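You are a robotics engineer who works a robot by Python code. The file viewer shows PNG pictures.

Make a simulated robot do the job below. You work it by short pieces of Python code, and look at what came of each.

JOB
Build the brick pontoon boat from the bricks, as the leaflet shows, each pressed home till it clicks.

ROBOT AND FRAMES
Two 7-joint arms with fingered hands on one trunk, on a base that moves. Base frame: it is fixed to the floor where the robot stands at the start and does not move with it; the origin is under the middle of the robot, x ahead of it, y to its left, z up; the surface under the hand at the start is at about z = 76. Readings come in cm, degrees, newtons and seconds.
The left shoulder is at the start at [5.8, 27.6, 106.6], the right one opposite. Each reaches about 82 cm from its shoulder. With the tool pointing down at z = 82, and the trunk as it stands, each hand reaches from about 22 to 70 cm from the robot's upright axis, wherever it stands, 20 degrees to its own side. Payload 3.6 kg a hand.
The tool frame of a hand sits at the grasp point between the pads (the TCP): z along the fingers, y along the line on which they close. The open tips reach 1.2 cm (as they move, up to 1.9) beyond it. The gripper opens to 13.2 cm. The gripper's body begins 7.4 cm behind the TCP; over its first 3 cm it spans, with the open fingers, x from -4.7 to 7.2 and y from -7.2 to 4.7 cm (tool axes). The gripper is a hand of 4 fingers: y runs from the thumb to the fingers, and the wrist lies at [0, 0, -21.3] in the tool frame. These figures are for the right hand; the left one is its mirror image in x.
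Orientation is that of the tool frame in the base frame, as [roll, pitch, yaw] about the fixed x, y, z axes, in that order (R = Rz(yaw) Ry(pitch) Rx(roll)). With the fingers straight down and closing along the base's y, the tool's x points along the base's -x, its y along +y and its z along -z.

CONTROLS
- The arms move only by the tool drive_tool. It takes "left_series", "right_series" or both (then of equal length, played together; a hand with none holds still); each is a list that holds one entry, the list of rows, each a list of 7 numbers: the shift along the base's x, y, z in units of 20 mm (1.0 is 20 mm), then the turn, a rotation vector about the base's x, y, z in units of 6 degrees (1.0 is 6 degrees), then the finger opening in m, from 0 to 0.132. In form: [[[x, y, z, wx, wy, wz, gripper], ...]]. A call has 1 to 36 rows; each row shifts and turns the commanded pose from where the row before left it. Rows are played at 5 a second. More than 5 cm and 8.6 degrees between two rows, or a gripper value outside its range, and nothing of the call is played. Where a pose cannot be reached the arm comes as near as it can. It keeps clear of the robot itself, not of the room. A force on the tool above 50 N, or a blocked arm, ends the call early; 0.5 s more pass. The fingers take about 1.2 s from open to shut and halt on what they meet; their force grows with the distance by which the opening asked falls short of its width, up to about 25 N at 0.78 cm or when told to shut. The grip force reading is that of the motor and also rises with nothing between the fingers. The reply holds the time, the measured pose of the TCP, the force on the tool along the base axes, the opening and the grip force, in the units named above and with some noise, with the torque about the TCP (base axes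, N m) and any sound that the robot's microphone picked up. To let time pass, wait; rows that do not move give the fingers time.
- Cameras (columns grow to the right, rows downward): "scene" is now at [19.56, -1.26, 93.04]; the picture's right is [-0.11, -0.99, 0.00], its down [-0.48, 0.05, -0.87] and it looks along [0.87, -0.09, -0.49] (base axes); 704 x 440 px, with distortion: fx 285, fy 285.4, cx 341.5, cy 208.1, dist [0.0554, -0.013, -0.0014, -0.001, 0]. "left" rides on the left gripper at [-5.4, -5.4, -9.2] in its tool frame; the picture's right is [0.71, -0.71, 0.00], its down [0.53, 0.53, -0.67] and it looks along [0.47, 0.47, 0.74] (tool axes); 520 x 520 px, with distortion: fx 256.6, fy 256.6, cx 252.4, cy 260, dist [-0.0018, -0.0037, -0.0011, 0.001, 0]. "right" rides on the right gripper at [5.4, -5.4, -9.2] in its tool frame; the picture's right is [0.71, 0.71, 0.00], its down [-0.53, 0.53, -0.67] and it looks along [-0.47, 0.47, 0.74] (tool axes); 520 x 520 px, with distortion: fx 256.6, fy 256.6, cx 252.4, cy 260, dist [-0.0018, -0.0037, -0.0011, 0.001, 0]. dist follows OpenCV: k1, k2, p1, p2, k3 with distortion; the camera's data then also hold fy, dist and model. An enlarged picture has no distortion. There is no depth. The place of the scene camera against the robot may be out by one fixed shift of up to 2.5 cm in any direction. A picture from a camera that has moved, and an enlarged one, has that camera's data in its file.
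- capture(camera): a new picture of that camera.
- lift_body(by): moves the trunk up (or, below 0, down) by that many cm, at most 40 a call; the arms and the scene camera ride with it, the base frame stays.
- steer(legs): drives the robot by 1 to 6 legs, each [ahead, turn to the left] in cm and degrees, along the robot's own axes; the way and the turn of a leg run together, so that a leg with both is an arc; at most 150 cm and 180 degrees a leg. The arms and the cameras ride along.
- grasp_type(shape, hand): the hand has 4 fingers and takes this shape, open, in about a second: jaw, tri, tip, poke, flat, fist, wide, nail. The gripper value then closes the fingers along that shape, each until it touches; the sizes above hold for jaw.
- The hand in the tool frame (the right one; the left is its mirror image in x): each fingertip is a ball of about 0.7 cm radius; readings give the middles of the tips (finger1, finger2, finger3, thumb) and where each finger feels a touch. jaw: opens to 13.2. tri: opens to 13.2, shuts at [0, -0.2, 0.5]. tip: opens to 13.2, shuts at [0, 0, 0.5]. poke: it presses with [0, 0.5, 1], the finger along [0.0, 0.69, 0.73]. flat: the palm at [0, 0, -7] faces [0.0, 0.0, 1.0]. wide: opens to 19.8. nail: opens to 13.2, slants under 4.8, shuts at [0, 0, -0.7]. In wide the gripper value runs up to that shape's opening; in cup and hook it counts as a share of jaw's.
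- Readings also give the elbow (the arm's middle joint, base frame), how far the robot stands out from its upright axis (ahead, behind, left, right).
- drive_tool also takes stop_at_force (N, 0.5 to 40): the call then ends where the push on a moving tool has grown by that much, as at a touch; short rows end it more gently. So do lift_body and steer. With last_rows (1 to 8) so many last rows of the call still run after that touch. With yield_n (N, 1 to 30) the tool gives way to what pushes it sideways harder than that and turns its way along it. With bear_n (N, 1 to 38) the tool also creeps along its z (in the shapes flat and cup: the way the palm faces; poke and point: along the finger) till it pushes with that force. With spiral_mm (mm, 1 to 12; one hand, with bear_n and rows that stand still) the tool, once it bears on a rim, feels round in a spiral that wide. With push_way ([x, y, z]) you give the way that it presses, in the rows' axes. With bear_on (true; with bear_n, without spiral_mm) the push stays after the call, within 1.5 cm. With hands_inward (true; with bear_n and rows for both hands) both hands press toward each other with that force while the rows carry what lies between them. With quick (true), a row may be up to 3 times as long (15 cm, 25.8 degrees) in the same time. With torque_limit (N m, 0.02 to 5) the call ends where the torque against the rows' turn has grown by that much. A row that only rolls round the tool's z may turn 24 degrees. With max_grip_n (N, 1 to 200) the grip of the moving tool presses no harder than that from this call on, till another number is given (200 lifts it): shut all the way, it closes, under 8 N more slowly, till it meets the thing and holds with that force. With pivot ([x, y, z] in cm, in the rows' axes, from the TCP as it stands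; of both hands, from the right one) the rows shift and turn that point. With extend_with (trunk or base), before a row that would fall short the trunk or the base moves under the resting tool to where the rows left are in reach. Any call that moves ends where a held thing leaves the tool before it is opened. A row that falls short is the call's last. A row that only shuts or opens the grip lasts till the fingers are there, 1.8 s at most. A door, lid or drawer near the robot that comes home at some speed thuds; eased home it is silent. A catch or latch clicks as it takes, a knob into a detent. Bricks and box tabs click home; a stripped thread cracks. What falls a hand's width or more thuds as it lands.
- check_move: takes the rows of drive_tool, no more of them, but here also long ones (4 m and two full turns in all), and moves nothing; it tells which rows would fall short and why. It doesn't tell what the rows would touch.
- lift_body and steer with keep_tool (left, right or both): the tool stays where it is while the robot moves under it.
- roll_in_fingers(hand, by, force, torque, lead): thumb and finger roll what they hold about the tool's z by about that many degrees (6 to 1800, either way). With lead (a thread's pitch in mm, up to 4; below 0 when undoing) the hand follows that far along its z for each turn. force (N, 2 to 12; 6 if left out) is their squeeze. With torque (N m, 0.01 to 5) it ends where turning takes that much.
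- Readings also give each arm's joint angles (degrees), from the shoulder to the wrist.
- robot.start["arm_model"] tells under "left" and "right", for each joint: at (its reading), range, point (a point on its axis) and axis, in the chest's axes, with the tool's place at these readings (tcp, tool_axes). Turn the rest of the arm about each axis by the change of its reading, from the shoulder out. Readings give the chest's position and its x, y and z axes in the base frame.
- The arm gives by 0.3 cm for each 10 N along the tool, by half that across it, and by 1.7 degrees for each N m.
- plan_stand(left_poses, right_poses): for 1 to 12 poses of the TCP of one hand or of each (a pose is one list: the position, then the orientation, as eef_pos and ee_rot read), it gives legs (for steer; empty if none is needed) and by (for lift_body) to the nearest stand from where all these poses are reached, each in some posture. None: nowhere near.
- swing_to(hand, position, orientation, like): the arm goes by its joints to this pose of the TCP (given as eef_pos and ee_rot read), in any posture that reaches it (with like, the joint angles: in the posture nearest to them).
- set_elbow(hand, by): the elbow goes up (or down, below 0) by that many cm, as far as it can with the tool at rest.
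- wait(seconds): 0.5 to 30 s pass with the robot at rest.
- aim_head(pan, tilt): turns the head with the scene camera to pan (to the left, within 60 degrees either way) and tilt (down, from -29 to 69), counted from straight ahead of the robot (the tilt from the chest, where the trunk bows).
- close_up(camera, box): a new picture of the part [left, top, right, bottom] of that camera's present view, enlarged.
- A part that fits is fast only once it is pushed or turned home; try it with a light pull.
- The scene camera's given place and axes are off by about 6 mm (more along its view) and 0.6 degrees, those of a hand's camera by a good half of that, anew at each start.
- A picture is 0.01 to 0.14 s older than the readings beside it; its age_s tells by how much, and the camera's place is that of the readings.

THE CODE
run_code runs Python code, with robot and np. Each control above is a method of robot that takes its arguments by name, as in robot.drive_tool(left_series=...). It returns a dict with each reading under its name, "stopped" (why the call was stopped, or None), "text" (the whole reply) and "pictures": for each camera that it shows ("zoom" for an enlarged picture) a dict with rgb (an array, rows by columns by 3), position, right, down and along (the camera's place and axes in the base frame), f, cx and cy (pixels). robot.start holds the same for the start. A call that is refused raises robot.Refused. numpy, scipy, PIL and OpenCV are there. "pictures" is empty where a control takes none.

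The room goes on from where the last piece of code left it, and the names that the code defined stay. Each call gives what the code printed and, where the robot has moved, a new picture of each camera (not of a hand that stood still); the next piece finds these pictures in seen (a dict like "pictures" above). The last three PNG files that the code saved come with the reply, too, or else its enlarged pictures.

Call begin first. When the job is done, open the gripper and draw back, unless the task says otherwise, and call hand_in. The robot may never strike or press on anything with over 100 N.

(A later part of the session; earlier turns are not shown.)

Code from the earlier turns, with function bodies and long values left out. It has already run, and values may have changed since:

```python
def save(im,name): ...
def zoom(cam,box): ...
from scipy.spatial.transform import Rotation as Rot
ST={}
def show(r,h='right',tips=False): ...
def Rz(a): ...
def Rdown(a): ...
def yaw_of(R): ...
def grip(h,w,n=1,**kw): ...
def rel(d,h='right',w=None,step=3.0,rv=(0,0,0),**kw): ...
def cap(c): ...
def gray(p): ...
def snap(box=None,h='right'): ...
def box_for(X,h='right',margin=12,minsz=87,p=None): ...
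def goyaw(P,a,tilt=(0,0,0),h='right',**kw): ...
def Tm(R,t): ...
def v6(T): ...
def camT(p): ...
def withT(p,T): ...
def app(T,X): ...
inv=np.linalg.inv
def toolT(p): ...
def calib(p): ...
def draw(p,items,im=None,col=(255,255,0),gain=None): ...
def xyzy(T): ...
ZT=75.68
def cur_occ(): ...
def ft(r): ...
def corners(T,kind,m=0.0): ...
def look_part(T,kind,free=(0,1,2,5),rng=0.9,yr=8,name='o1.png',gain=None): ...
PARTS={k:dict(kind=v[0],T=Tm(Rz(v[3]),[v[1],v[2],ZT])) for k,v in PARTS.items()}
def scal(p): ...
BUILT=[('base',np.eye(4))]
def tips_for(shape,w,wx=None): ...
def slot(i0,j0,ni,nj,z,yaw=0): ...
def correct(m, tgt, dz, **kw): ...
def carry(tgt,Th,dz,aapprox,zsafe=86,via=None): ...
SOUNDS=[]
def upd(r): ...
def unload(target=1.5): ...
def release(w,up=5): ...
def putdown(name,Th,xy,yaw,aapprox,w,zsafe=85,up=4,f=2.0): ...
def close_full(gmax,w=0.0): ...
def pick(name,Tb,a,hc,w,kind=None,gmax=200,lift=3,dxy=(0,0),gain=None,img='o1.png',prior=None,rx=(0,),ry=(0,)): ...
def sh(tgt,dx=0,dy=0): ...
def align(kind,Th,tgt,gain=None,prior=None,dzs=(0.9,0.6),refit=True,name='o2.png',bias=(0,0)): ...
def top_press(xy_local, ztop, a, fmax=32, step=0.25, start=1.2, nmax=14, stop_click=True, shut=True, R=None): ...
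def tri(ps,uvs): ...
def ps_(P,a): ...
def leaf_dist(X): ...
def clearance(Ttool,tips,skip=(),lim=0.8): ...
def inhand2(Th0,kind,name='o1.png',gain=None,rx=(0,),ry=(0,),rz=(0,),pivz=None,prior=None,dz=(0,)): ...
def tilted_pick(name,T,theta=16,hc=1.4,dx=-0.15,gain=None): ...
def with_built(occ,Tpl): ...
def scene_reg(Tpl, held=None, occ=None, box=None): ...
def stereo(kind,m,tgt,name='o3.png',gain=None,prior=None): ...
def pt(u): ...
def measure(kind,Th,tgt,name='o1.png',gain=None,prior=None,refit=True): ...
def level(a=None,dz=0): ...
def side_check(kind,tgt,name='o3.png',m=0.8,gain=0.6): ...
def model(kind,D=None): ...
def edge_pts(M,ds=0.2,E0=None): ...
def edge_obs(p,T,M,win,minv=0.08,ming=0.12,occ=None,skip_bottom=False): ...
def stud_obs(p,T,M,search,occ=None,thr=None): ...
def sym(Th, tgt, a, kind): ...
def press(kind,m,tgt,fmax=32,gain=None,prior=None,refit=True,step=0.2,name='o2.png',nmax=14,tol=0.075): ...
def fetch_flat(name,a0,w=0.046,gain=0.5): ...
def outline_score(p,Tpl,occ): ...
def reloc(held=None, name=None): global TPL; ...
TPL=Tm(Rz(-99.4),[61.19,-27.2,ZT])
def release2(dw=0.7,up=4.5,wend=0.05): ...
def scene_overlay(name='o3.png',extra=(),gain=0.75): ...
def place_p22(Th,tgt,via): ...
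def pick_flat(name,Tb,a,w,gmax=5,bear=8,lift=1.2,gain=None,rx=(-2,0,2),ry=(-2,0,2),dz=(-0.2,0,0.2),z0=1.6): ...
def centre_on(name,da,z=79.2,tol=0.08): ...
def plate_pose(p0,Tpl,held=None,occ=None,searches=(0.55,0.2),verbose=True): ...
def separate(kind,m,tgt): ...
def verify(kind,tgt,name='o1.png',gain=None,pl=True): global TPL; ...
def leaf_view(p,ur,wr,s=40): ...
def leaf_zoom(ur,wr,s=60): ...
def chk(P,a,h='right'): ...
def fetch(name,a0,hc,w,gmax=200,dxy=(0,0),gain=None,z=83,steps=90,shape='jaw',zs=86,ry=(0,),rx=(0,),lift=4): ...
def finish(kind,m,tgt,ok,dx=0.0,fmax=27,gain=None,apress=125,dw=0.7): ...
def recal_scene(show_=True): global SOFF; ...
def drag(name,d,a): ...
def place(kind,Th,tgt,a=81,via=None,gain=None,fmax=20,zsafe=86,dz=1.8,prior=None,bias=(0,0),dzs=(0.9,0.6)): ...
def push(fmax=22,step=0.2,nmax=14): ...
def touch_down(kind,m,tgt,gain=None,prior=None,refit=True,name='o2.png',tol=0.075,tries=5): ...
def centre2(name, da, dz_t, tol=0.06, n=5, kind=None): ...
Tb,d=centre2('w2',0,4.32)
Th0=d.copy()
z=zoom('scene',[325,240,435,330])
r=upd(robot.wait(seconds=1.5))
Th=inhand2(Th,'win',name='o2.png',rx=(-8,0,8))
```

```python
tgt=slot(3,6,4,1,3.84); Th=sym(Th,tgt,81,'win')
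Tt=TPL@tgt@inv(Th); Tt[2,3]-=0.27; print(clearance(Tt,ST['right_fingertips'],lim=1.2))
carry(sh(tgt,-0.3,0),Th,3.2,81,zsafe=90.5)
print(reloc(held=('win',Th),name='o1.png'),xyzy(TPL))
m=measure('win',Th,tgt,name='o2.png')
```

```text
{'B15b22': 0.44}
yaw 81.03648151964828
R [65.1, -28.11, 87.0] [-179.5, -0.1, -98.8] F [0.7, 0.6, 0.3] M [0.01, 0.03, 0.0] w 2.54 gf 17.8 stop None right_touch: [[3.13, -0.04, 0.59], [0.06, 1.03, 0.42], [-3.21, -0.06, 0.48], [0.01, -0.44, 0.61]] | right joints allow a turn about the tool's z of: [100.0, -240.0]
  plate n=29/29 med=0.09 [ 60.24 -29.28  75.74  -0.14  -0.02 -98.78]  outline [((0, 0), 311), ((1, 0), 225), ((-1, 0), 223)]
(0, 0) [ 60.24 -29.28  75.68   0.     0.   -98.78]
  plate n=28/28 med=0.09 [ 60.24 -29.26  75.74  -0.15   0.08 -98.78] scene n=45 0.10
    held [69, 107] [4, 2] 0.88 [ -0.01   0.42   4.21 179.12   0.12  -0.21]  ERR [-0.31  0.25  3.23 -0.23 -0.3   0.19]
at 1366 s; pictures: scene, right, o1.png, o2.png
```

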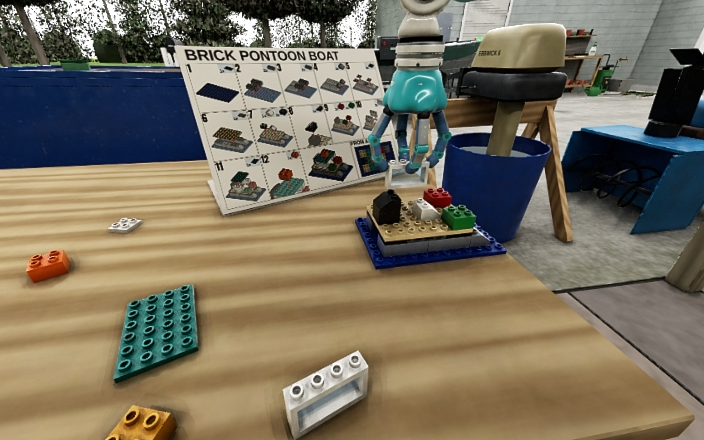

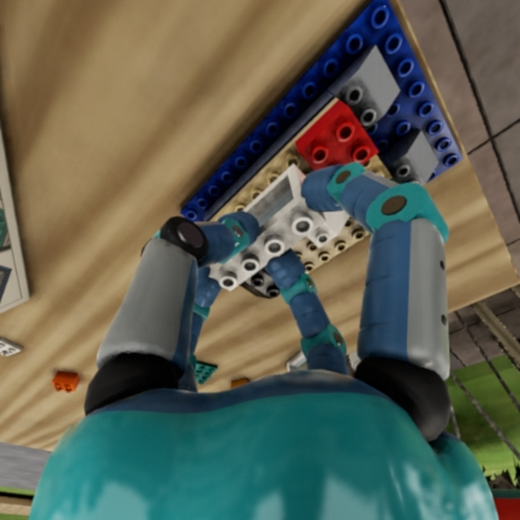

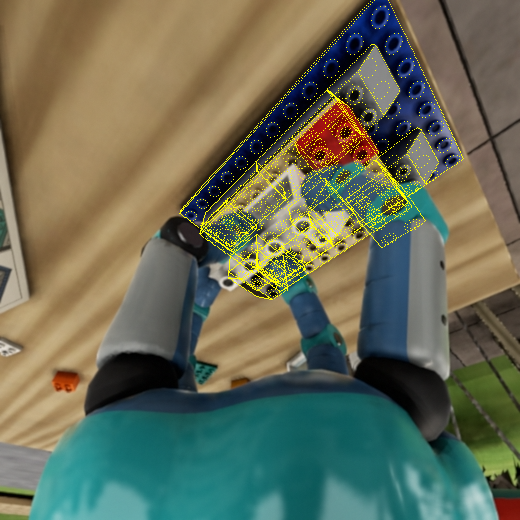

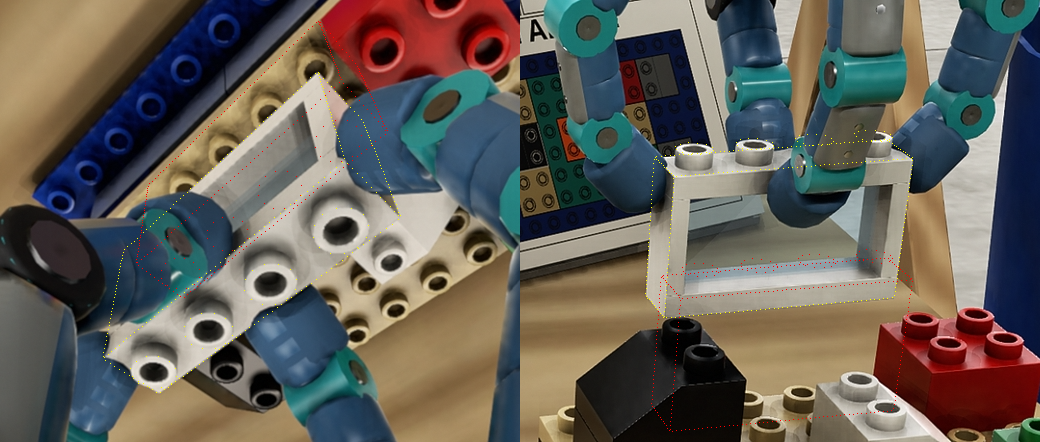

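```python
r=correct(m,sh(tgt,-0.25,0),1.8,stop_at_force=4); show(r)
m,ok=align('win',m['Th'],tgt,bias=(-0.2,0),dzs=(0.9,0.6)); print(ok); separate('win',m,tgt)
```

```text
R [64.88, -28.04, 85.55] [-179.3, 0.3, -99.3] F [0.0, 0.3, -0.6] M [0.01, 0.02, 0.05] w 2.54 gf 18.7 stop None right_touch: [[3.16, 0.01, 0.49], [-0.09, 1.06, 0.37], [-3.14, -0.01, 0.47], [-0.04, -0.42, 0.54]] | right joints allow a turn about the tool's z of: [100.0, -240.0]
  plate n=25/25 med=0.10 [ 60.27 -29.22  75.68   0.06   0.02 -98.79] scene n=46 0.11
    held [70, 81] [4, 2] 0.9 [ -0.02   0.43   4.22 179.14   0.    -0.24]  ERR [-0.31  0.    1.8  -0.21  0.28 -0.27]
  plate n=23/24 med=0.12 [ 60.36 -29.12  75.69  -0.08  -0.03 -98.79] scene n=46 0.11
    held [70, 59] [4, 2] 0.93 [ -0.02   0.42   4.22 179.19   0.01  -0.21]  ERR [-0.21 -0.08  0.92  0.37  0.12  0.2 ]
  plate n=23/24 med=0.10 [ 60.36 -29.27  75.79  -0.15   0.06 -98.8 ] scene n=47 0.10
    held [70, 54] [4, 2] 0.91 [ -0.01   0.42   4.22 179.16   0.12  -0.29]  ERR [-0.09  0.08  0.59  0.01  0.02 -0.01]
  plate n=23/24 med=0.10 [ 60.32 -29.22  75.8   -0.14   0.08 -98.8 ] scene n=46 0.10
    held [64, 56] [4, 2] 0.93 [ -0.01   0.42   4.22 179.19   0.1   -0.25]  ERR [-0.05  0.01  0.61  0.03  0.02 -0.04]
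True
    hand 0.97 [-0.04  0.01  0.63 -0.08  0.04 -0.02]
    scene 1.0 [ 0.03  0.19  0.53  0.64 -0.05 -0.73]
at 1371 s; pictures: scene, right, o2.png
```

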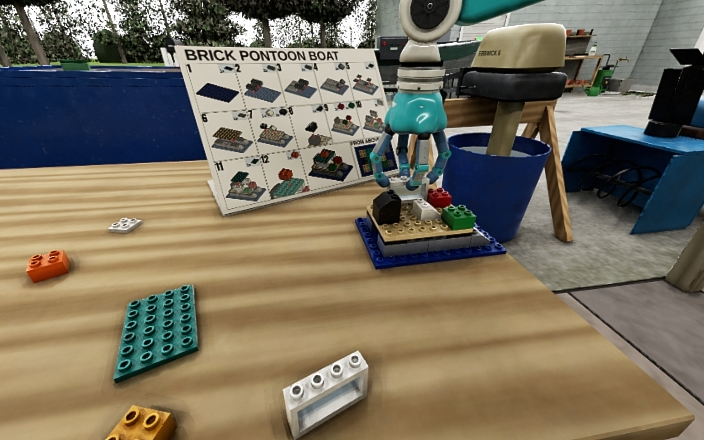

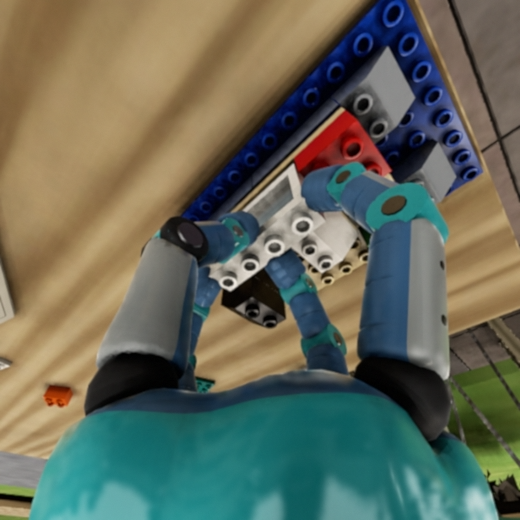

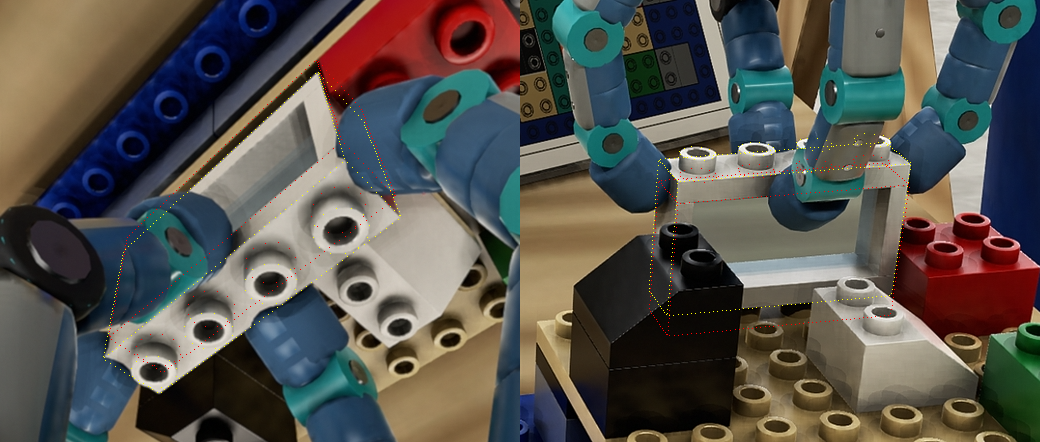

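```python
m,ok=press('win',m,tgt,fmax=17); print(ok,SOUNDS[-2:]); ft(ST['last'])
```

```text
plate n=23/24 med=0.11 [ 60.43 -29.23  75.71  -0.01   0.06 -98.86] scene n=46 0.11
    held [65, 51] [4, 2] 0.95 [  -0.02    0.35    4.2  -179.67   -0.08   -0.28]  ERR [-0.01 -0.01  0.3   1.24  0.21  0.04]
    F [0.6, 0.9, 2.1] True
  ** SOUND 1377.5 heard: click
  press [(5.8, 84.02), (7.8, 83.98), (9.4, 83.9), (9.5, 83.69)] [ 0.51 -1.51  9.46] 
  plate n=23/24 med=0.09 [ 60.24 -29.28  75.73  -0.09   0.08 -98.87] scene n=46 0.09
    held [58, 35] [4, 2] 0.8 [   0.15    0.14    4.05 -177.85    1.73   -0.86]  ERR [ 0.14  0.26  0.06  3.24 -1.71  0.65]
True [(1323.2, 'heard: click'), (1377.5, 'heard: click')]
[[3.48, 0.02, 0.4], [0.01, 1.51, 0.46], [-3.46, 0.0, 0.37], [0.03, -0.8, 0.45]] 2.55 17.7 [[3.21, -0.01, 0.36], [0.0, 1.1, 0.34], [-3.26, -0.05, 0.47], [0.01, -0.4, 0.53]]
at 1378 s; pictures: scene, right, o2.png
```

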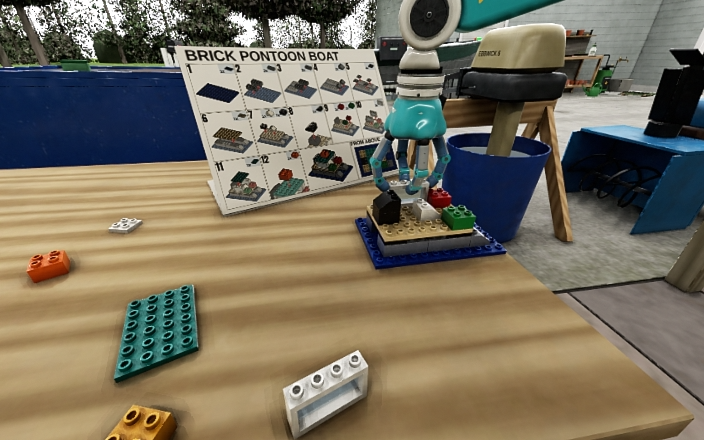

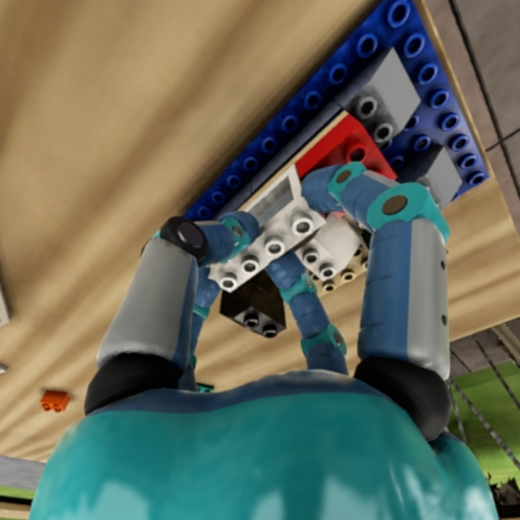

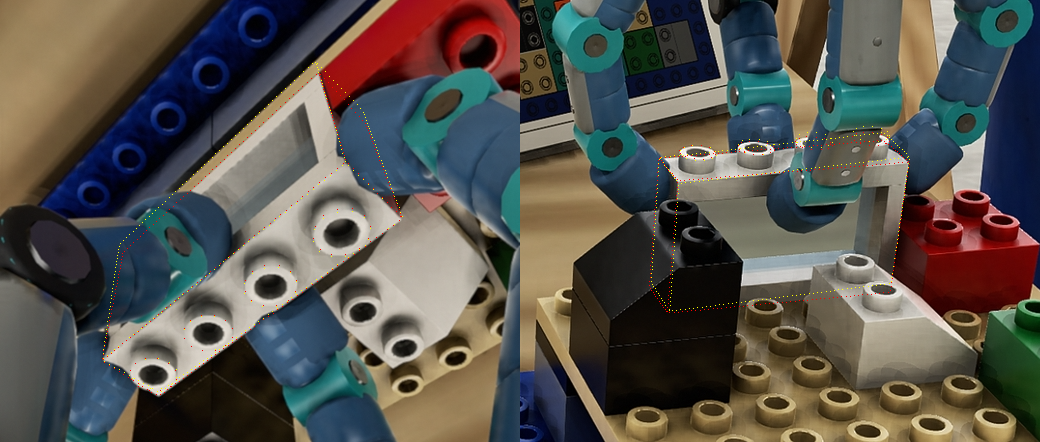

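```python
def release_win():
    unload(0.6)
    r=grip('right',0.045,n=3); ft(r); print(r.get('right_mean force'))
    r=grip('right',0.074,n=4); ft(r); print(r.get('right_mean force'))
    if r['right_finger_force']>3: r=grip('right',0.079,n=3); ft(r)
    r=rel([0,0,1.5],step=0.3,stop_at_force=4)
    if r['stopped']: show(r); return False
    r=rel([0,0,3.5],step=1.2); return True
if release_win():
    r=goyaw(app(TPL,[tgt[0,3],tgt[1,3]-1.5,8.1+5.5]),125,w=0.08); reloc()
    e=verify('win',tgt,name='o3.png'); print(xyzy(TPL))
```

```text
unloaded [ 0.34  0.14 -0.26]
[[3.47, 0.04, 0.66], [0.0, 2.89, 0.51], [-3.56, 0.1, 0.6], [0.02, -2.89, 0.51]] 4.75 0.0 [[3.13, 0.09, 0.54], None, [-3.26, 0.04, 0.63], None]
[-0.08, 0.0, 0.38]
[[4.39, 0.0, 0.51], [0.08, 4.39, 0.5], [-4.37, -0.04, 0.53], [0.06, -4.38, 0.48]] 7.35 0.1 None
[0.01, -0.01, -0.25]
  plate n=32/42 med=0.09 [ 60.25 -29.32  75.74  -0.05   0.02 -99.17]  outline [((0, 0), 382), ((1, 0), 244), ((-1, 0), 239)]
  plate n=31/33 med=0.10 [ 60.25 -29.31  75.74  -0.08  -0.   -99.16]
    verify 46 [4, 4] 0.77 [-0.01  0.19  0.02  3.17 -0.03  0.07] corner gaps [-0.02  0.06 -0.02  0.07]
[ 60.25 -29.31  75.68   0.     0.   -99.16]
at 1392 s; pictures: scene, right, o3.png
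```

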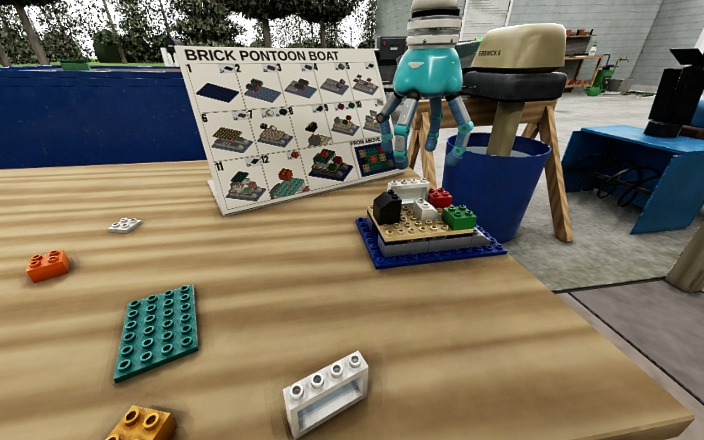

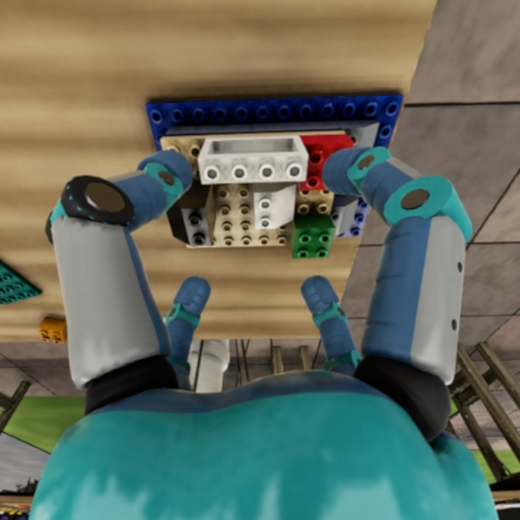

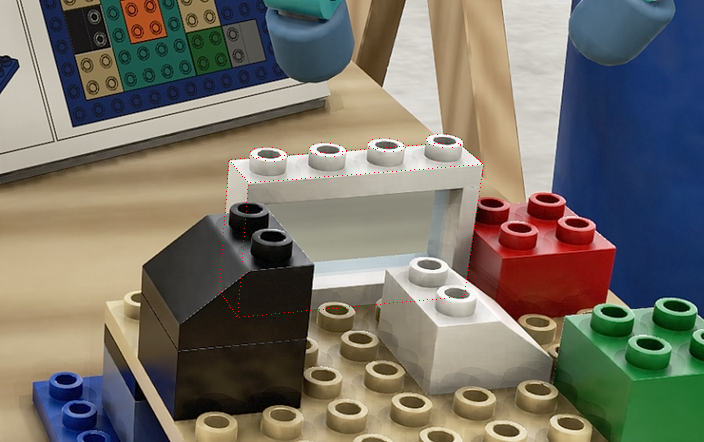

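```python
pw=calib(snap()); Tpl,n,me=plate_pose(pw,TPL,('win',TPL@tgt),cur_occ())
pz=zoom('right',box_for(corners(Tpl@tgt,'win',1.0),p=pw)); gray(pz); pz=withT(pz,camT(pw))
a_=pz['rgb']; b_=draw(pz,[(Tpl@tgt,'win')],col=(255,0,0)); save(np.hstack([a_,b_]),'o1.png')
```

```text
plate n=31/33 med=0.09 [ 60.25 -29.32  75.75  -0.07   0.01 -99.16]
at 1393 s; pictures: scene, o1.png
```

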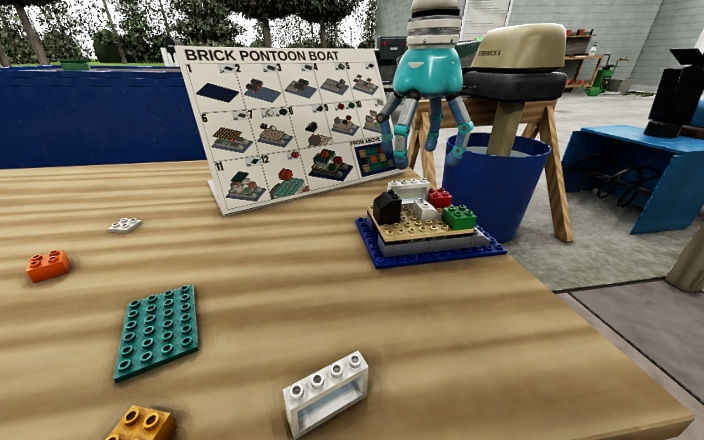

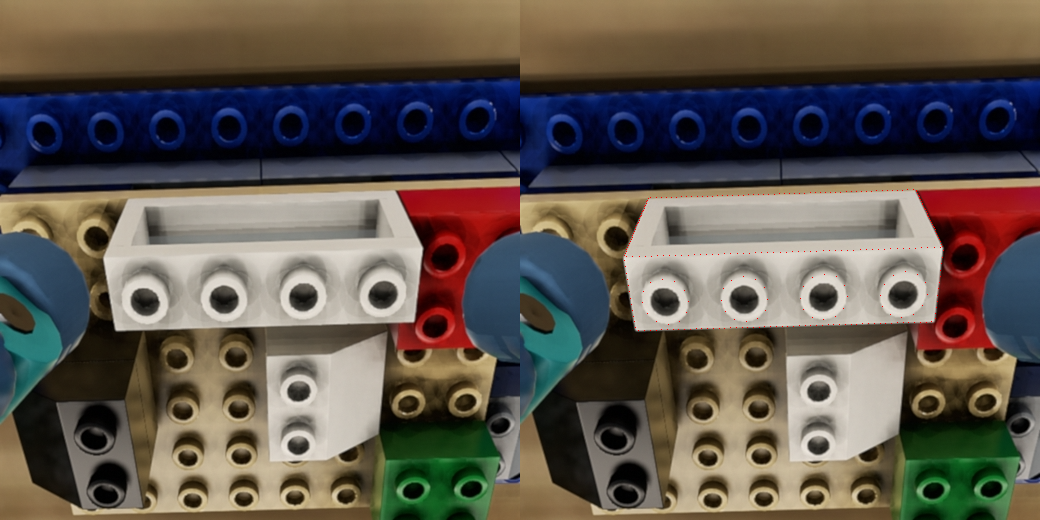

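```python
BUILT.append(('win',tgt))
Tb=PARTS['w1']['T']
for aa in (99,9,189):
    print(chk(np.r_[Tb[:2,3],80.0],aa))
print(chk(np.r_[Tb[:2,3],89.0],99))
print(clearance(Tm(Rdown(99),np.r_[Tb[:2,3],79.7]),tips_for('jaw',8.0),skip=['w1'],lim=2))
```

```text
[41.265 -8.292 80.   ] 99 every row is in reach
True
[41.265 -8.292 80.   ] 9 right hand would fall short: row 5 (row 5: joint 6, 7 at its end (1 is at the shoulder); short by 2.7 cm and 10.0 degrees; another posture of the arm reaches the last pose; with extend_with the robot looks for a place from which the rows are in reach)
False
[41.265 -8.292 80.   ] 189 every row is in reach
True
[41.265 -8.292 89.   ] 99 right hand would fall short: row 3 (row 3: joint 4, 6 at its end (1 is at the shoulder); short by 5.0 cm and 4.0 degrees; the last pose is in reach with the trunk moved by 5.0 cm; with extend_with the robot looks for a place from which the rows are in reach)
False
{}
at 1393 s; pictures: scene
```

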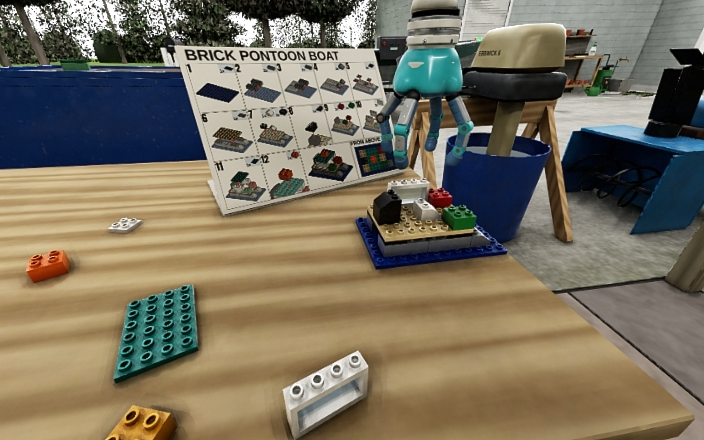

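```python
r=goyaw([49,-15,89.3],99,w=0.08); show(r)
r=goyaw([48,-14,83.0],99); show(r)
for z in (83,82.2,81.5): chk(np.r_[Tb[:2,3],z],99)
```

```text
R [48.91, -14.77, 89.34] [-179.9, -0.3, -80.6] F [-0.6, 0.0, -0.7] M [0.02, -0.01, 0.02] w 7.92 gf 0.1 stop None right joints allow a turn about the tool's z of: [80.0, -270.0]
R [47.98, -14.18, 82.82] [179.6, 0.3, -81.1] F [0.3, -0.2, -0.4] M [-0.03, -0.01, 0.0] w 7.92 gf 0.1 stop None right joints allow a turn about the tool's z of: [90.0, -270.0]
[41.265 -8.292 83.   ] 99 every row is in reach
[41.265 -8.292 82.2  ] 99 every row is in reach
[41.265 -8.292 81.5  ] 99 every row is in reach
at 1396 s; pictures: scene, right
```

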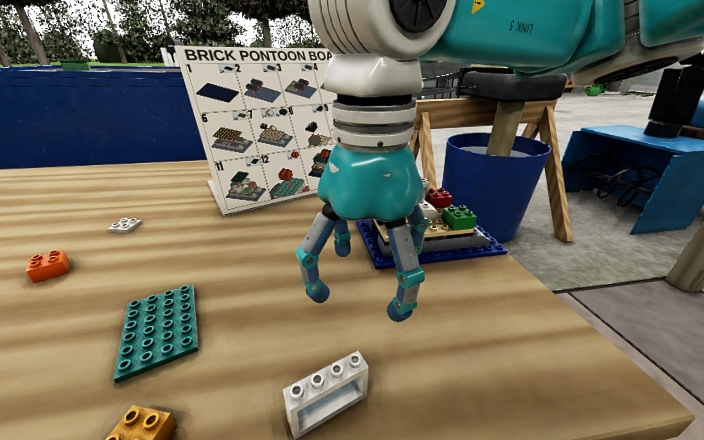

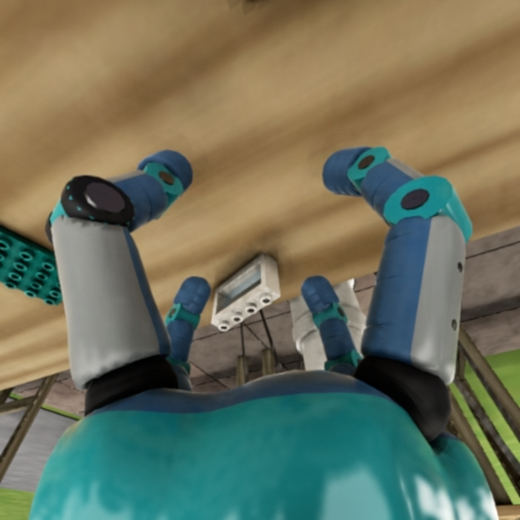

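```python
r=goyaw(np.r_[Tb[:2,3],82.8],99,step=2); show(r)
Tb,p=look_part(Tb,'win',name='o1.png'); y=xyzy(Tb)[5]
if y<0: Tb=Tb@Tm(Rz(180),[0,0,0])
PARTS['w1']['T']=Tb
Tb,d=centre2('w1',0,6.4,tol=0.15,n=2)
Tb,d=centre2('w1',0,4.32,n=7)
show(ST['last']); print(ST['right_fingertips'])
```

```text
R [41.15, -8.15, 82.95] [179.9, 0.0, -81.1] F [0.0, -0.9, 0.7] M [-0.01, -0.01, 0.01] w 7.92 gf 0.1 stop None right joints allow a turn about the tool's z of: [60.0, -300.0]
win {'ne': [125], 'ns': [4], 'med': 0.034, 'inl': 0.96}
[ 41.41  -8.24  75.76   0.     0.   -80.9 ]
win {'ne': [121], 'ns': [4], 'med': 0.027, 'inl': 0.97}
[41.41 -8.22 75.75  0.    0.   99.13]
  in tool [  0.04  -0.04   7.16 180.     0.   179.87] e [ 0.04 -0.03 -0.76] 0.13
win {'ne': [122], 'ns': [4], 'med': 0.037, 'inl': 0.97}
[41.42 -8.17 75.6   0.    0.   99.15]
  in tool [ -0.01   0.07   6.49 180.     0.   179.85] e [-0.07 -0.   -0.09] 0.15
win {'ne': [121], 'ns': [4], 'med': 0.037, 'inl': 0.97}
[41.32 -8.3  75.7   0.    0.   99.13]
  in tool [  0.04  -0.04   6.45 180.     0.   179.87] e [ 0.04 -0.04 -2.13] 0.13
win {'ne': [117], 'ns': [4], 'med': 0.04, 'inl': 0.99}
[41.37 -8.14 75.75  0.    0.   99.05]
  in tool [  -0.08    0.03    4.55  179.9     0.1  -179.65] e [-0.05  0.07 -0.23] -0.35
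win {'ne': [119], 'ns': [4], 'med': 0.022, 'inl': 0.98}
[41.31 -8.2  75.65  0.    0.   99.24]
  in tool [ -0.04  -0.01   4.26 180.     0.1  179.86] e [0.   0.03 0.06] 0.14
R [41.31, -8.23, 79.91] [-180.0, -0.1, -80.9] F [0.6, 0.0, 0.6] M [-0.02, 0.02, -0.03] w 7.92 gf 0.0 stop None left_mean force: [0.42, -0.02, 0.06] | right_mean force: [-0.16, 0.14, -0.04]
[[4.59, -0.02, 0.4], [0.02, 4.56, 0.56], [-4.71, 0.08, 0.47], [0.03, -4.59, 0.54]]
at 1403 s; pictures: scene, right, o1.png
```

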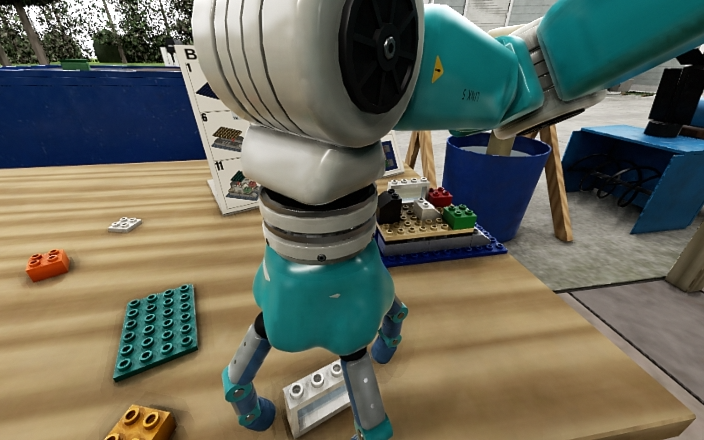

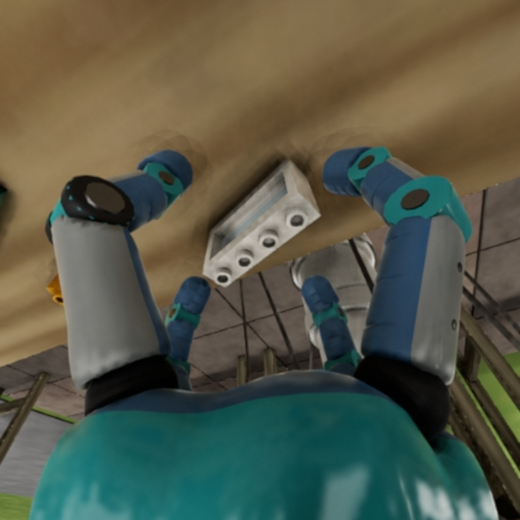

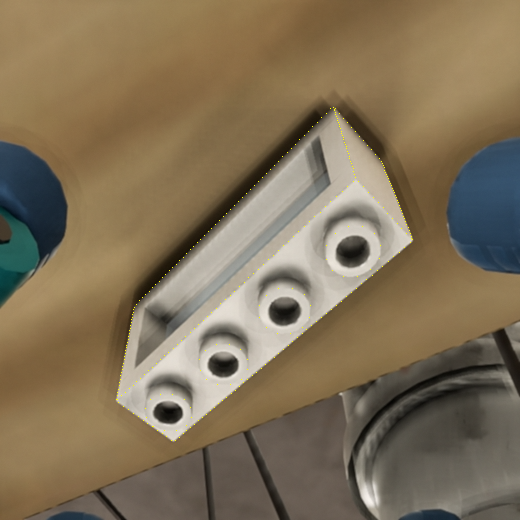

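```python
Th0=d.copy()
r=close_full(12); r=grip('right',0.0,n=5); ft(r)
Th=inhand2(Th0,'win',name='o2.png',rx=(-8,0,8))
c=v6(inv(Th0)@Th)
if np.abs(c[3:]).max()<3:
    r=rel([0,0,1.0],step=0.4); ft(r)
    r=grip('right',0.0,n=6,max_grip_n=18); ft(r)
    r=rel([0,0,1.5],step=1); r=goyaw([48,-14,84.5],90,step=2); r=upd(robot.wait(seconds=1.0)); ft(r)
    PARTS['w1']['used']=True
    Th=inhand2(Th,'win',name='o2.png',rx=(-8,0,8))
```

```text
[[3.45, -0.01, 0.47], [0.01, 1.59, 0.49], [-3.51, 0.0, 0.5], [-0.03, -0.8, 0.53]] 2.5 12.0 [[3.13, 0.06, 0.5], [0.04, 1.17, 0.58], [-3.14, 0.01, 0.52], [0.03, -0.39, 0.48]]
[[3.45, -0.01, 0.47], [0.01, 1.59, 0.49], [-3.51, 0.0, 0.5], [-0.03, -0.8, 0.53]] 2.5 11.8 [[3.09, -0.02, 0.46], [0.04, 1.17, 0.48], [-3.24, -0.07, 0.47], [-0.02, -0.43, 0.53]]
in hand 74.9 [4] 0.96 [  -0.03    0.29    4.14  178.13   -0.37 -179.  ] change [-0.01  0.3   0.12 -1.86  0.49 -1.13]
[[3.45, -0.01, 0.47], [0.03, 1.47, 0.53], [-3.51, 0.0, 0.5], [-0.03, -0.8, 0.53]] 2.61 11.8 [[3.1, 0.04, 0.54], [-0.03, 1.05, 0.48], [-3.2, -0.02, 0.45], [-0.02, -0.38, 0.48]]
[[3.45, -0.01, 0.47], [0.02, 1.55, 0.36], [-3.51, 0.0, 0.5], [-0.03, -0.8, 0.53]] 2.57 17.9 [[3.02, 0.06, 0.49], [0.02, 1.17, 0.33], [-3.17, 0.06, 0.53], [0.01, -0.43, 0.56]]
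[[3.45, -0.01, 0.47], [0.02, 1.55, 0.36], [-3.51, 0.0, 0.5], [-0.03, -0.8, 0.53]] 2.57 18.1 [[3.14, -0.02, 0.6], [-0.01, 1.05, 0.29], [-3.23, -0.04, 0.5], [0.01, -0.34, 0.5]]
in hand 75.4 [4] 0.97 [  -0.04    0.34    4.1   179.81    0.01 -179.01] change [ 0.01  0.05  0.04  1.67 -0.38  0.  ]
at 1415 s; pictures: scene, right, o2.png
```

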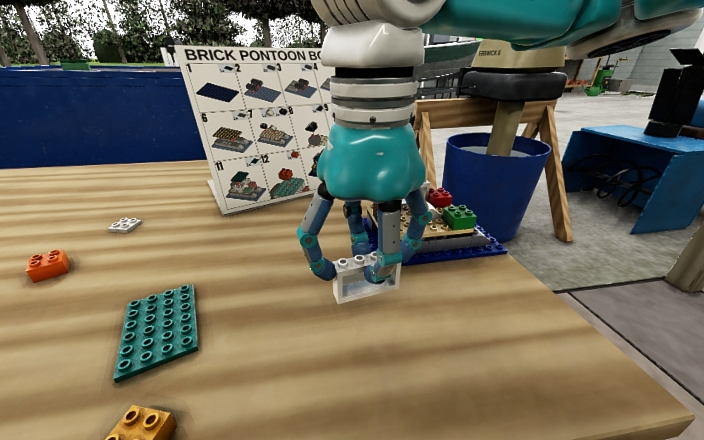

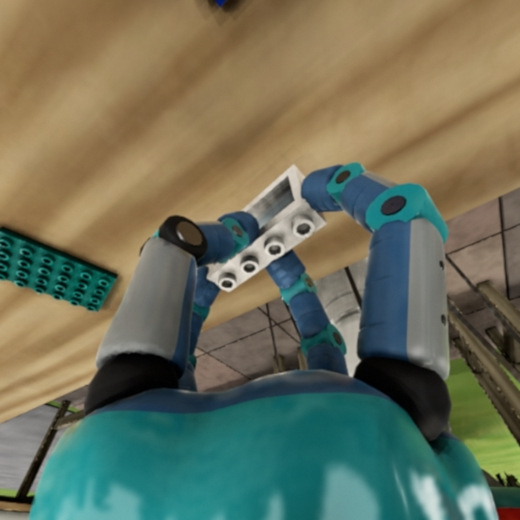

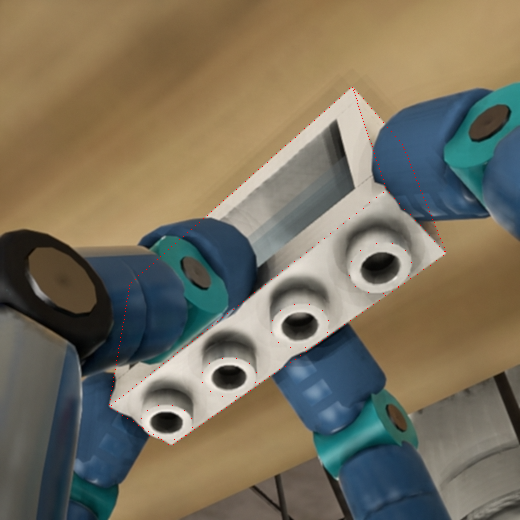

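```python
tgt=slot(3,1,4,1,3.84); Th=sym(Th,tgt,81,'win')
Tt=TPL@tgt@inv(Th); Tt[2,3]-=0.27; print(clearance(Tt,ST['right_fingertips'],lim=1.2), clearance(Tt,tips_for('jaw',7.4),lim=1.2))
r=goyaw([49.5,-16.5,88],85,step=2); r=goyaw([51,-19,90.5],81,step=2); show(r)
carry(sh(tgt,-0.3,0),Th,3.2,81,zsafe=90.3)
print(reloc(held=('win',Th)),xyzy(TPL))
m=measure('win',Th,tgt,name='o1.png')
if np.hypot(*m['err'][:2])<0.8:
    r=correct(m,sh(tgt,-0.25,0),1.8,stop_at_force=4); show(r)
    m,ok=align('win',m['Th'],tgt,bias=(-0.2,0),dzs=(0.9,0.6)); print(ok); separate('win',m,tgt)
```

```text
{'B12slope': 1.12, 'B16b22': 0.3} {'B12slope': 0.3, 'B16b22': 0.26, 'B17win': 0.75}
R [51.01, -19.08, 90.36] [179.9, -0.2, -99.2] F [-0.6, -0.5, 0.0] M [0.01, 0.01, -0.02] w 2.59 gf 17.9 stop None right_touch: [[3.11, -0.02, 0.52], [0.03, 1.07, 0.38], [-3.24, -0.07, 0.41], [-0.1, -0.47, 0.55]] | right joints allow a turn about the tool's z of: [70.0, -270.0]
yaw 81.83261064106013
  ** SOUND 1418.1 heard: thud
R [56.8, -26.95, 86.79] [179.8, 0.3, -98.2] F [0.9, -0.5, 1.4] M [-0.03, -0.02, 0.0] w 0.01 gf 17.7 stop None right joints allow a turn about the tool's z of: [90.0, -250.0]
  plate n=37/37 med=0.11 [ 60.23 -29.42  75.67  -0.03   0.06 -98.98]  outline [((0, 0), 162), ((1, 0), 92), ((-1, 0), 81)]
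(0, 0) [ 60.23 -29.42  75.68   0.     0.   -98.98]
  plate n=37/37 med=0.11 [ 60.23 -29.42  75.68  -0.03   0.05 -98.99] scene n=38 0.12
    held [32, 51] [0, 0] 0.84 [  0.01   0.47   4.01 178.31   0.35   0.67]  ERR [-0.39 -0.28  3.19 -1.76 -0.1   0.13]
R [56.92, -26.99, 85.34] [-178.8, 0.0, -98.3] F [0.0, 0.2, 0.0] M [0.01, 0.0, 0.05] w 0.01 gf 18.6 stop None right joints allow a turn about the tool's z of: [90.0, -250.0]
  plate n=35/35 med=0.15 [ 60.21 -29.33  75.63  -0.06   0.04 -99.09] scene n=31 0.11
    held [37, 61] [0, 0] 0.71 [ -0.02   0.57   4.01 175.01  -1.74  -1.04]  ERR [-0.22 -0.14  1.87 -3.77  1.61  1.93]
  plate n=33/33 med=0.13 [ 60.22 -29.37  75.57  -0.05   0.04 -99.  ] scene n=28 0.10
    held [43, 67] [0, 0] 0.67 [  0.18   0.78   3.92 171.02   0.64  -2.54]  ERR [-0.01 -0.18  0.96 -3.98 -2.54  1.29]
  plate n=36/36 med=0.18 [ 60.27 -29.36  75.73  -0.14   0.07 -98.99] scene n=26 0.10
    held [35, 69] [0, 0] 0.66 [  0.3    0.67   3.76 172.16   1.38  -2.27]  ERR [ 0.1   0.08  0.73  1.24 -0.49 -0.48]
  plate n=33/33 med=0.22 [ 60.3  -29.36  75.65   0.06   0.15 -98.99] scene n=26 0.10
    held [36, 62] [0, 0] 0.7 [  0.42   0.64   3.6  171.63   2.36  -2.79]  ERR [ 0.1   0.04  0.68 -0.36 -1.37  0.42]
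  plate n=32/32 med=0.18 [ 60.24 -29.28  75.75  -0.15   0.11 -98.97] scene n=26 0.09
    held [34, 69] [0, 0] 0.7 [  0.58   0.54   3.51 172.25   2.56  -2.87]  ERR [ 0.12  0.09  0.7   0.52 -0.14 -0.05]
  plate n=29/30 med=0.18 [ 60.23 -29.36  75.6   -0.1    0.15 -99.05] scene n=26 0.07
    held [40, 61] [0, 0] 0.68 [  0.74   0.44   3.45 172.3    2.85  -2.74]  ERR [ 0.11  0.09  0.7   0.02 -0.34 -0.21]
  plate n=29/30 med=0.20 [ 60.31 -29.43  75.67  -0.13   0.06 -99.05] scene n=25 0.07
    held [39, 70] [0, 0] 0.65 [  0.85   0.34   3.32 172.79   2.19  -3.82]  ERR [0.09 0.04 0.73 0.61 0.67 0.94]
False
    hand 0.78 [0.14 0.09 0.89 0.39 0.2  0.92]
    scene 0.7 [0.25 0.35 0.56 2.76 0.15 0.16]
at 1429 s; pictures: scene, right, o1.png, o2.png
```

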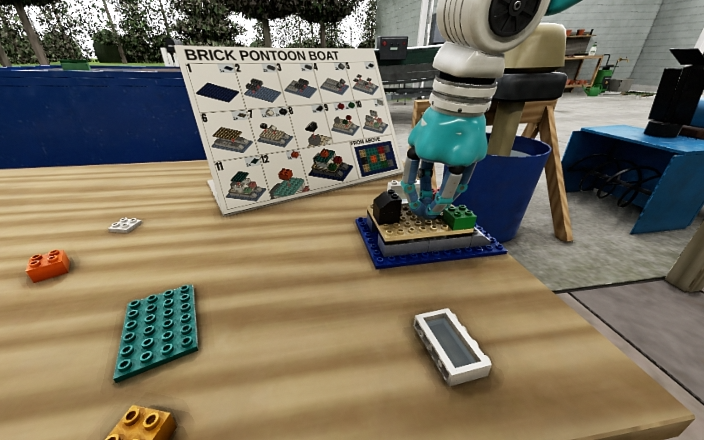

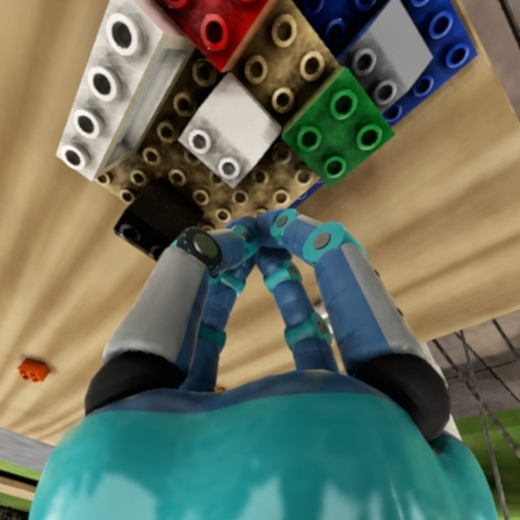

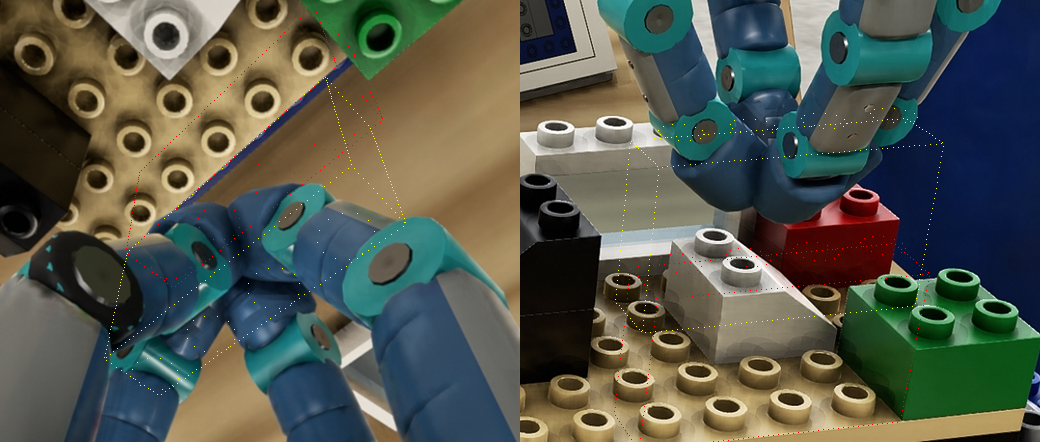

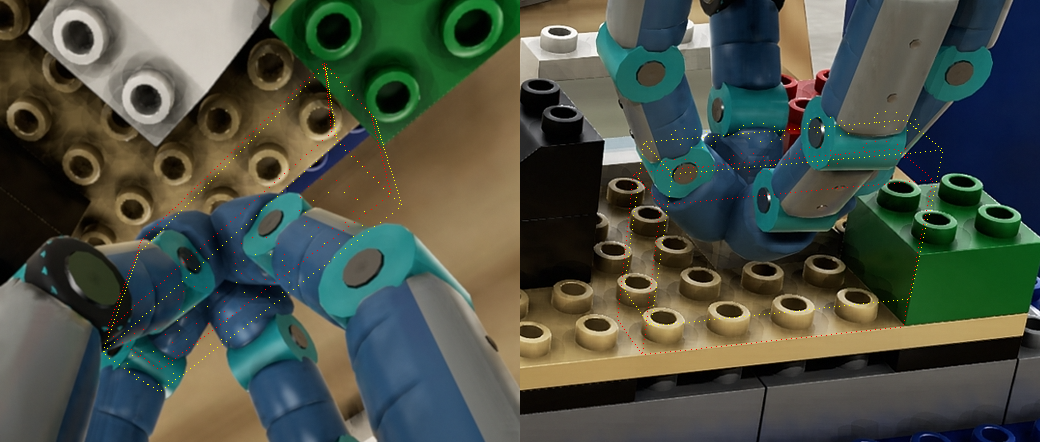

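```python
r=rel([0,0,6],step=1.5,stop_at_force=4); r=level(81,1); show(r)
r=goyaw([52,-20,89],81,w=0.09); 
z=zoom('scene',[390,285,520,400]); save(z['rgb'],'o1.png')
p=scal(cap('scene'))
def ray_z(p,uv,z):
    import cv2
    K=np.array([[p['f'],0,p['cx']],[0,p.get('fy',p['f']),p['cy']],[0,0,1.]]); dist=np.array(p.get('dist',[0,0,0,0,0]),float)
    n=cv2.undistortPoints(np.array(uv,float).reshape(-1,1,2),K,dist).reshape(-1,2)
    D=n[:,:1]*np.array(p['right'])+n[:,1:]*np.array(p['down'])+np.array(p['along']); C=np.array(p['position'])
    return C+D*((z-C[2])/D[:,2])[:,None]
print(ray_z(p,[[414,316],[447,309],[492,364],[451,375]],ZT+1.55).round(1))
print(ray_z(p,[[695,417],[600,438],[555,291],[506,252]],ZT).round(1))
print(ST['robot x, y, heading'], ST['last']['text'][-900:])
```

```text
R [56.55, -26.53, 90.68] [180.0, 0.2, -98.9] F [0.5, 0.3, -0.4] M [0.0, -0.02, -0.03] w 0.01 gf 17.6 stop None right joints allow a turn about the tool's z of: [90.0, -250.0]
[[ 45.7 -18.8  77.2]
 [ 45.4 -22.6  77.2]
 [ 39.1 -22.4  77.2]
 [ 39.4 -18.4  77.2]]
[[ 31.6 -35.2  75.7]
 [ 32.9 -26.7  75.7]
 [ 44.9 -37.8  75.7]
 [ 52.8 -38.5  75.7]]
[8.89, -4.94, 31.2] 2], [7.28, 0.0, 0.45], [-0.03, -7.25, 0.52]]
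left_joint angles: [68.8, 68.0, -41.9, 106.7, -84.6, 108.9, -36.3]
left_elbow: [3.83, 52.28, 115.5]
right_eef_pos: [52.15, -20.06, 89.14]
right_ee_rot: [-180.0, 0.2, -98.9]
right_contact_force: [0.1, -0.4, -0.3]
right_moment: [0.0, 0.0, -0.05]
right_grip_width: 8.71
right_finger_force: 0.1
right_shape: jaw
right_fingertips: [[5.14, -0.01, 0.51], [-0.02, 4.98, 0.45], [-5.15, -0.05, 0.45], [0.01, -5.1, 0.48]]
right_joint angles: [29.1, 87.7, -34.0, 139.5, -96.5, 84.8, 99.3]
right_elbow: [49.1, -48.82, 113.23]
right joints allow a turn about the tool's z of: [70.0, -270.0]
trunk travel left (down, up): [-41.4, 26.2]
robot x, y, heading: [8.89, -4.94, 31.2]
stands out: [51.8, 25.8, 58.8, 65.0]
chest position: [9.68, -4.3, 113.59]
chest axes: [[0.8544, 0.5185, -0.0333], [-0.5188, 0.8549, 0.0], [0.0284, 0.0173, 0.9994]]
head pan, tilt: [-50.0, 27.9]
at 1434 s; pictures: scene, right, o1.png
```

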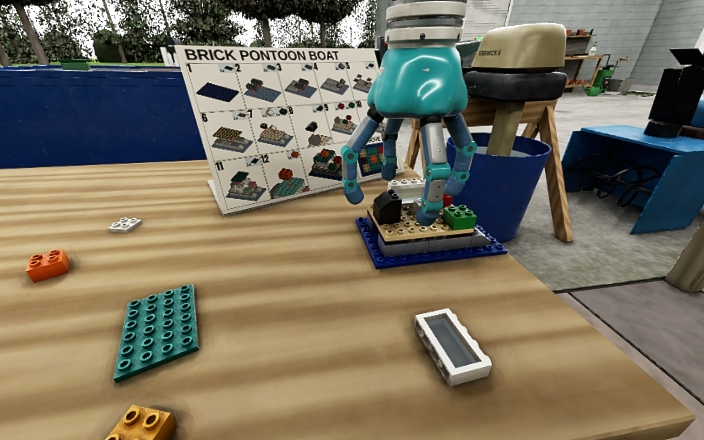

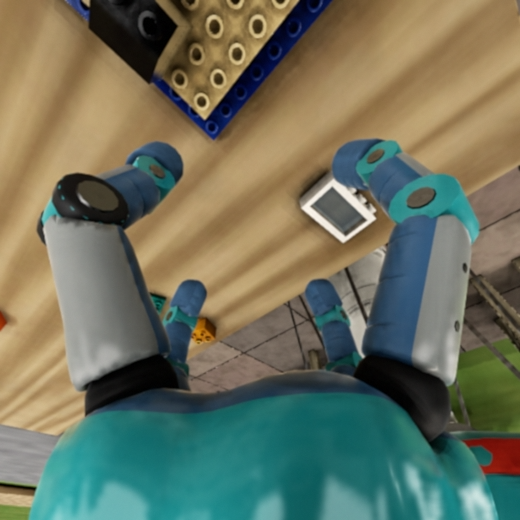

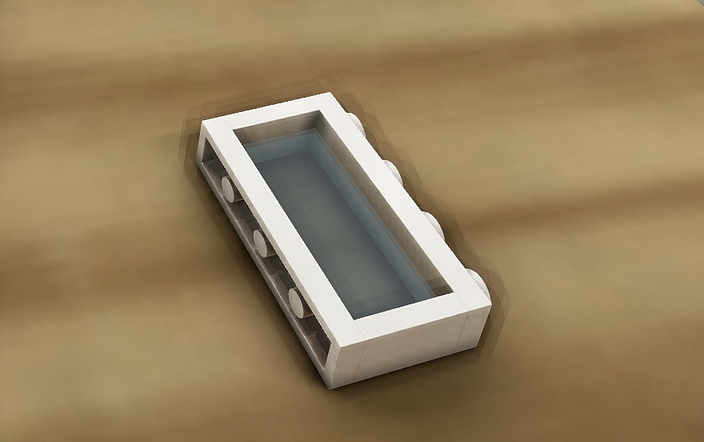

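```python
def Rlean(a,th):
    # tool at yaw a, leaning so that its +x side rises by th degrees (the wrist goes toward -x of the level tool)
    return Rdown(a)@Rot.from_euler('y',th,degrees=True).as_matrix()
R=Rlean(171,70); print(R.round(2))
def eul(R): return Rot.from_matrix(R).as_euler('xyz',degrees=True)
for nm,P,a in (('front',[36.5,-20,77],171),('right',[42,-34.5,77],261)):
    poses=[list(P)+list(eul(Rlean(a,th))) for th in (0,35,70)]+[list(np.array(P)+[0,0,8])+list(eul(Rlean(a,th))) for th in (0,35,70)]
    r=robot.plan_stand(right_poses=[[float(v) for v in x] for x in poses]); print(nm,r['text'][:300])
```

```text
[[ 0.34 -0.16  0.93]
 [-0.05 -0.99 -0.15]
 [ 0.94  0.   -0.34]]
front legs: [[-7.5, 0.0]]
by: 10.0
right legs: [[0.0, -90.0], [-7.5, 0.0], [0.0, 90.0]]
by: 0.0
at 1434 s; pictures: scene
```

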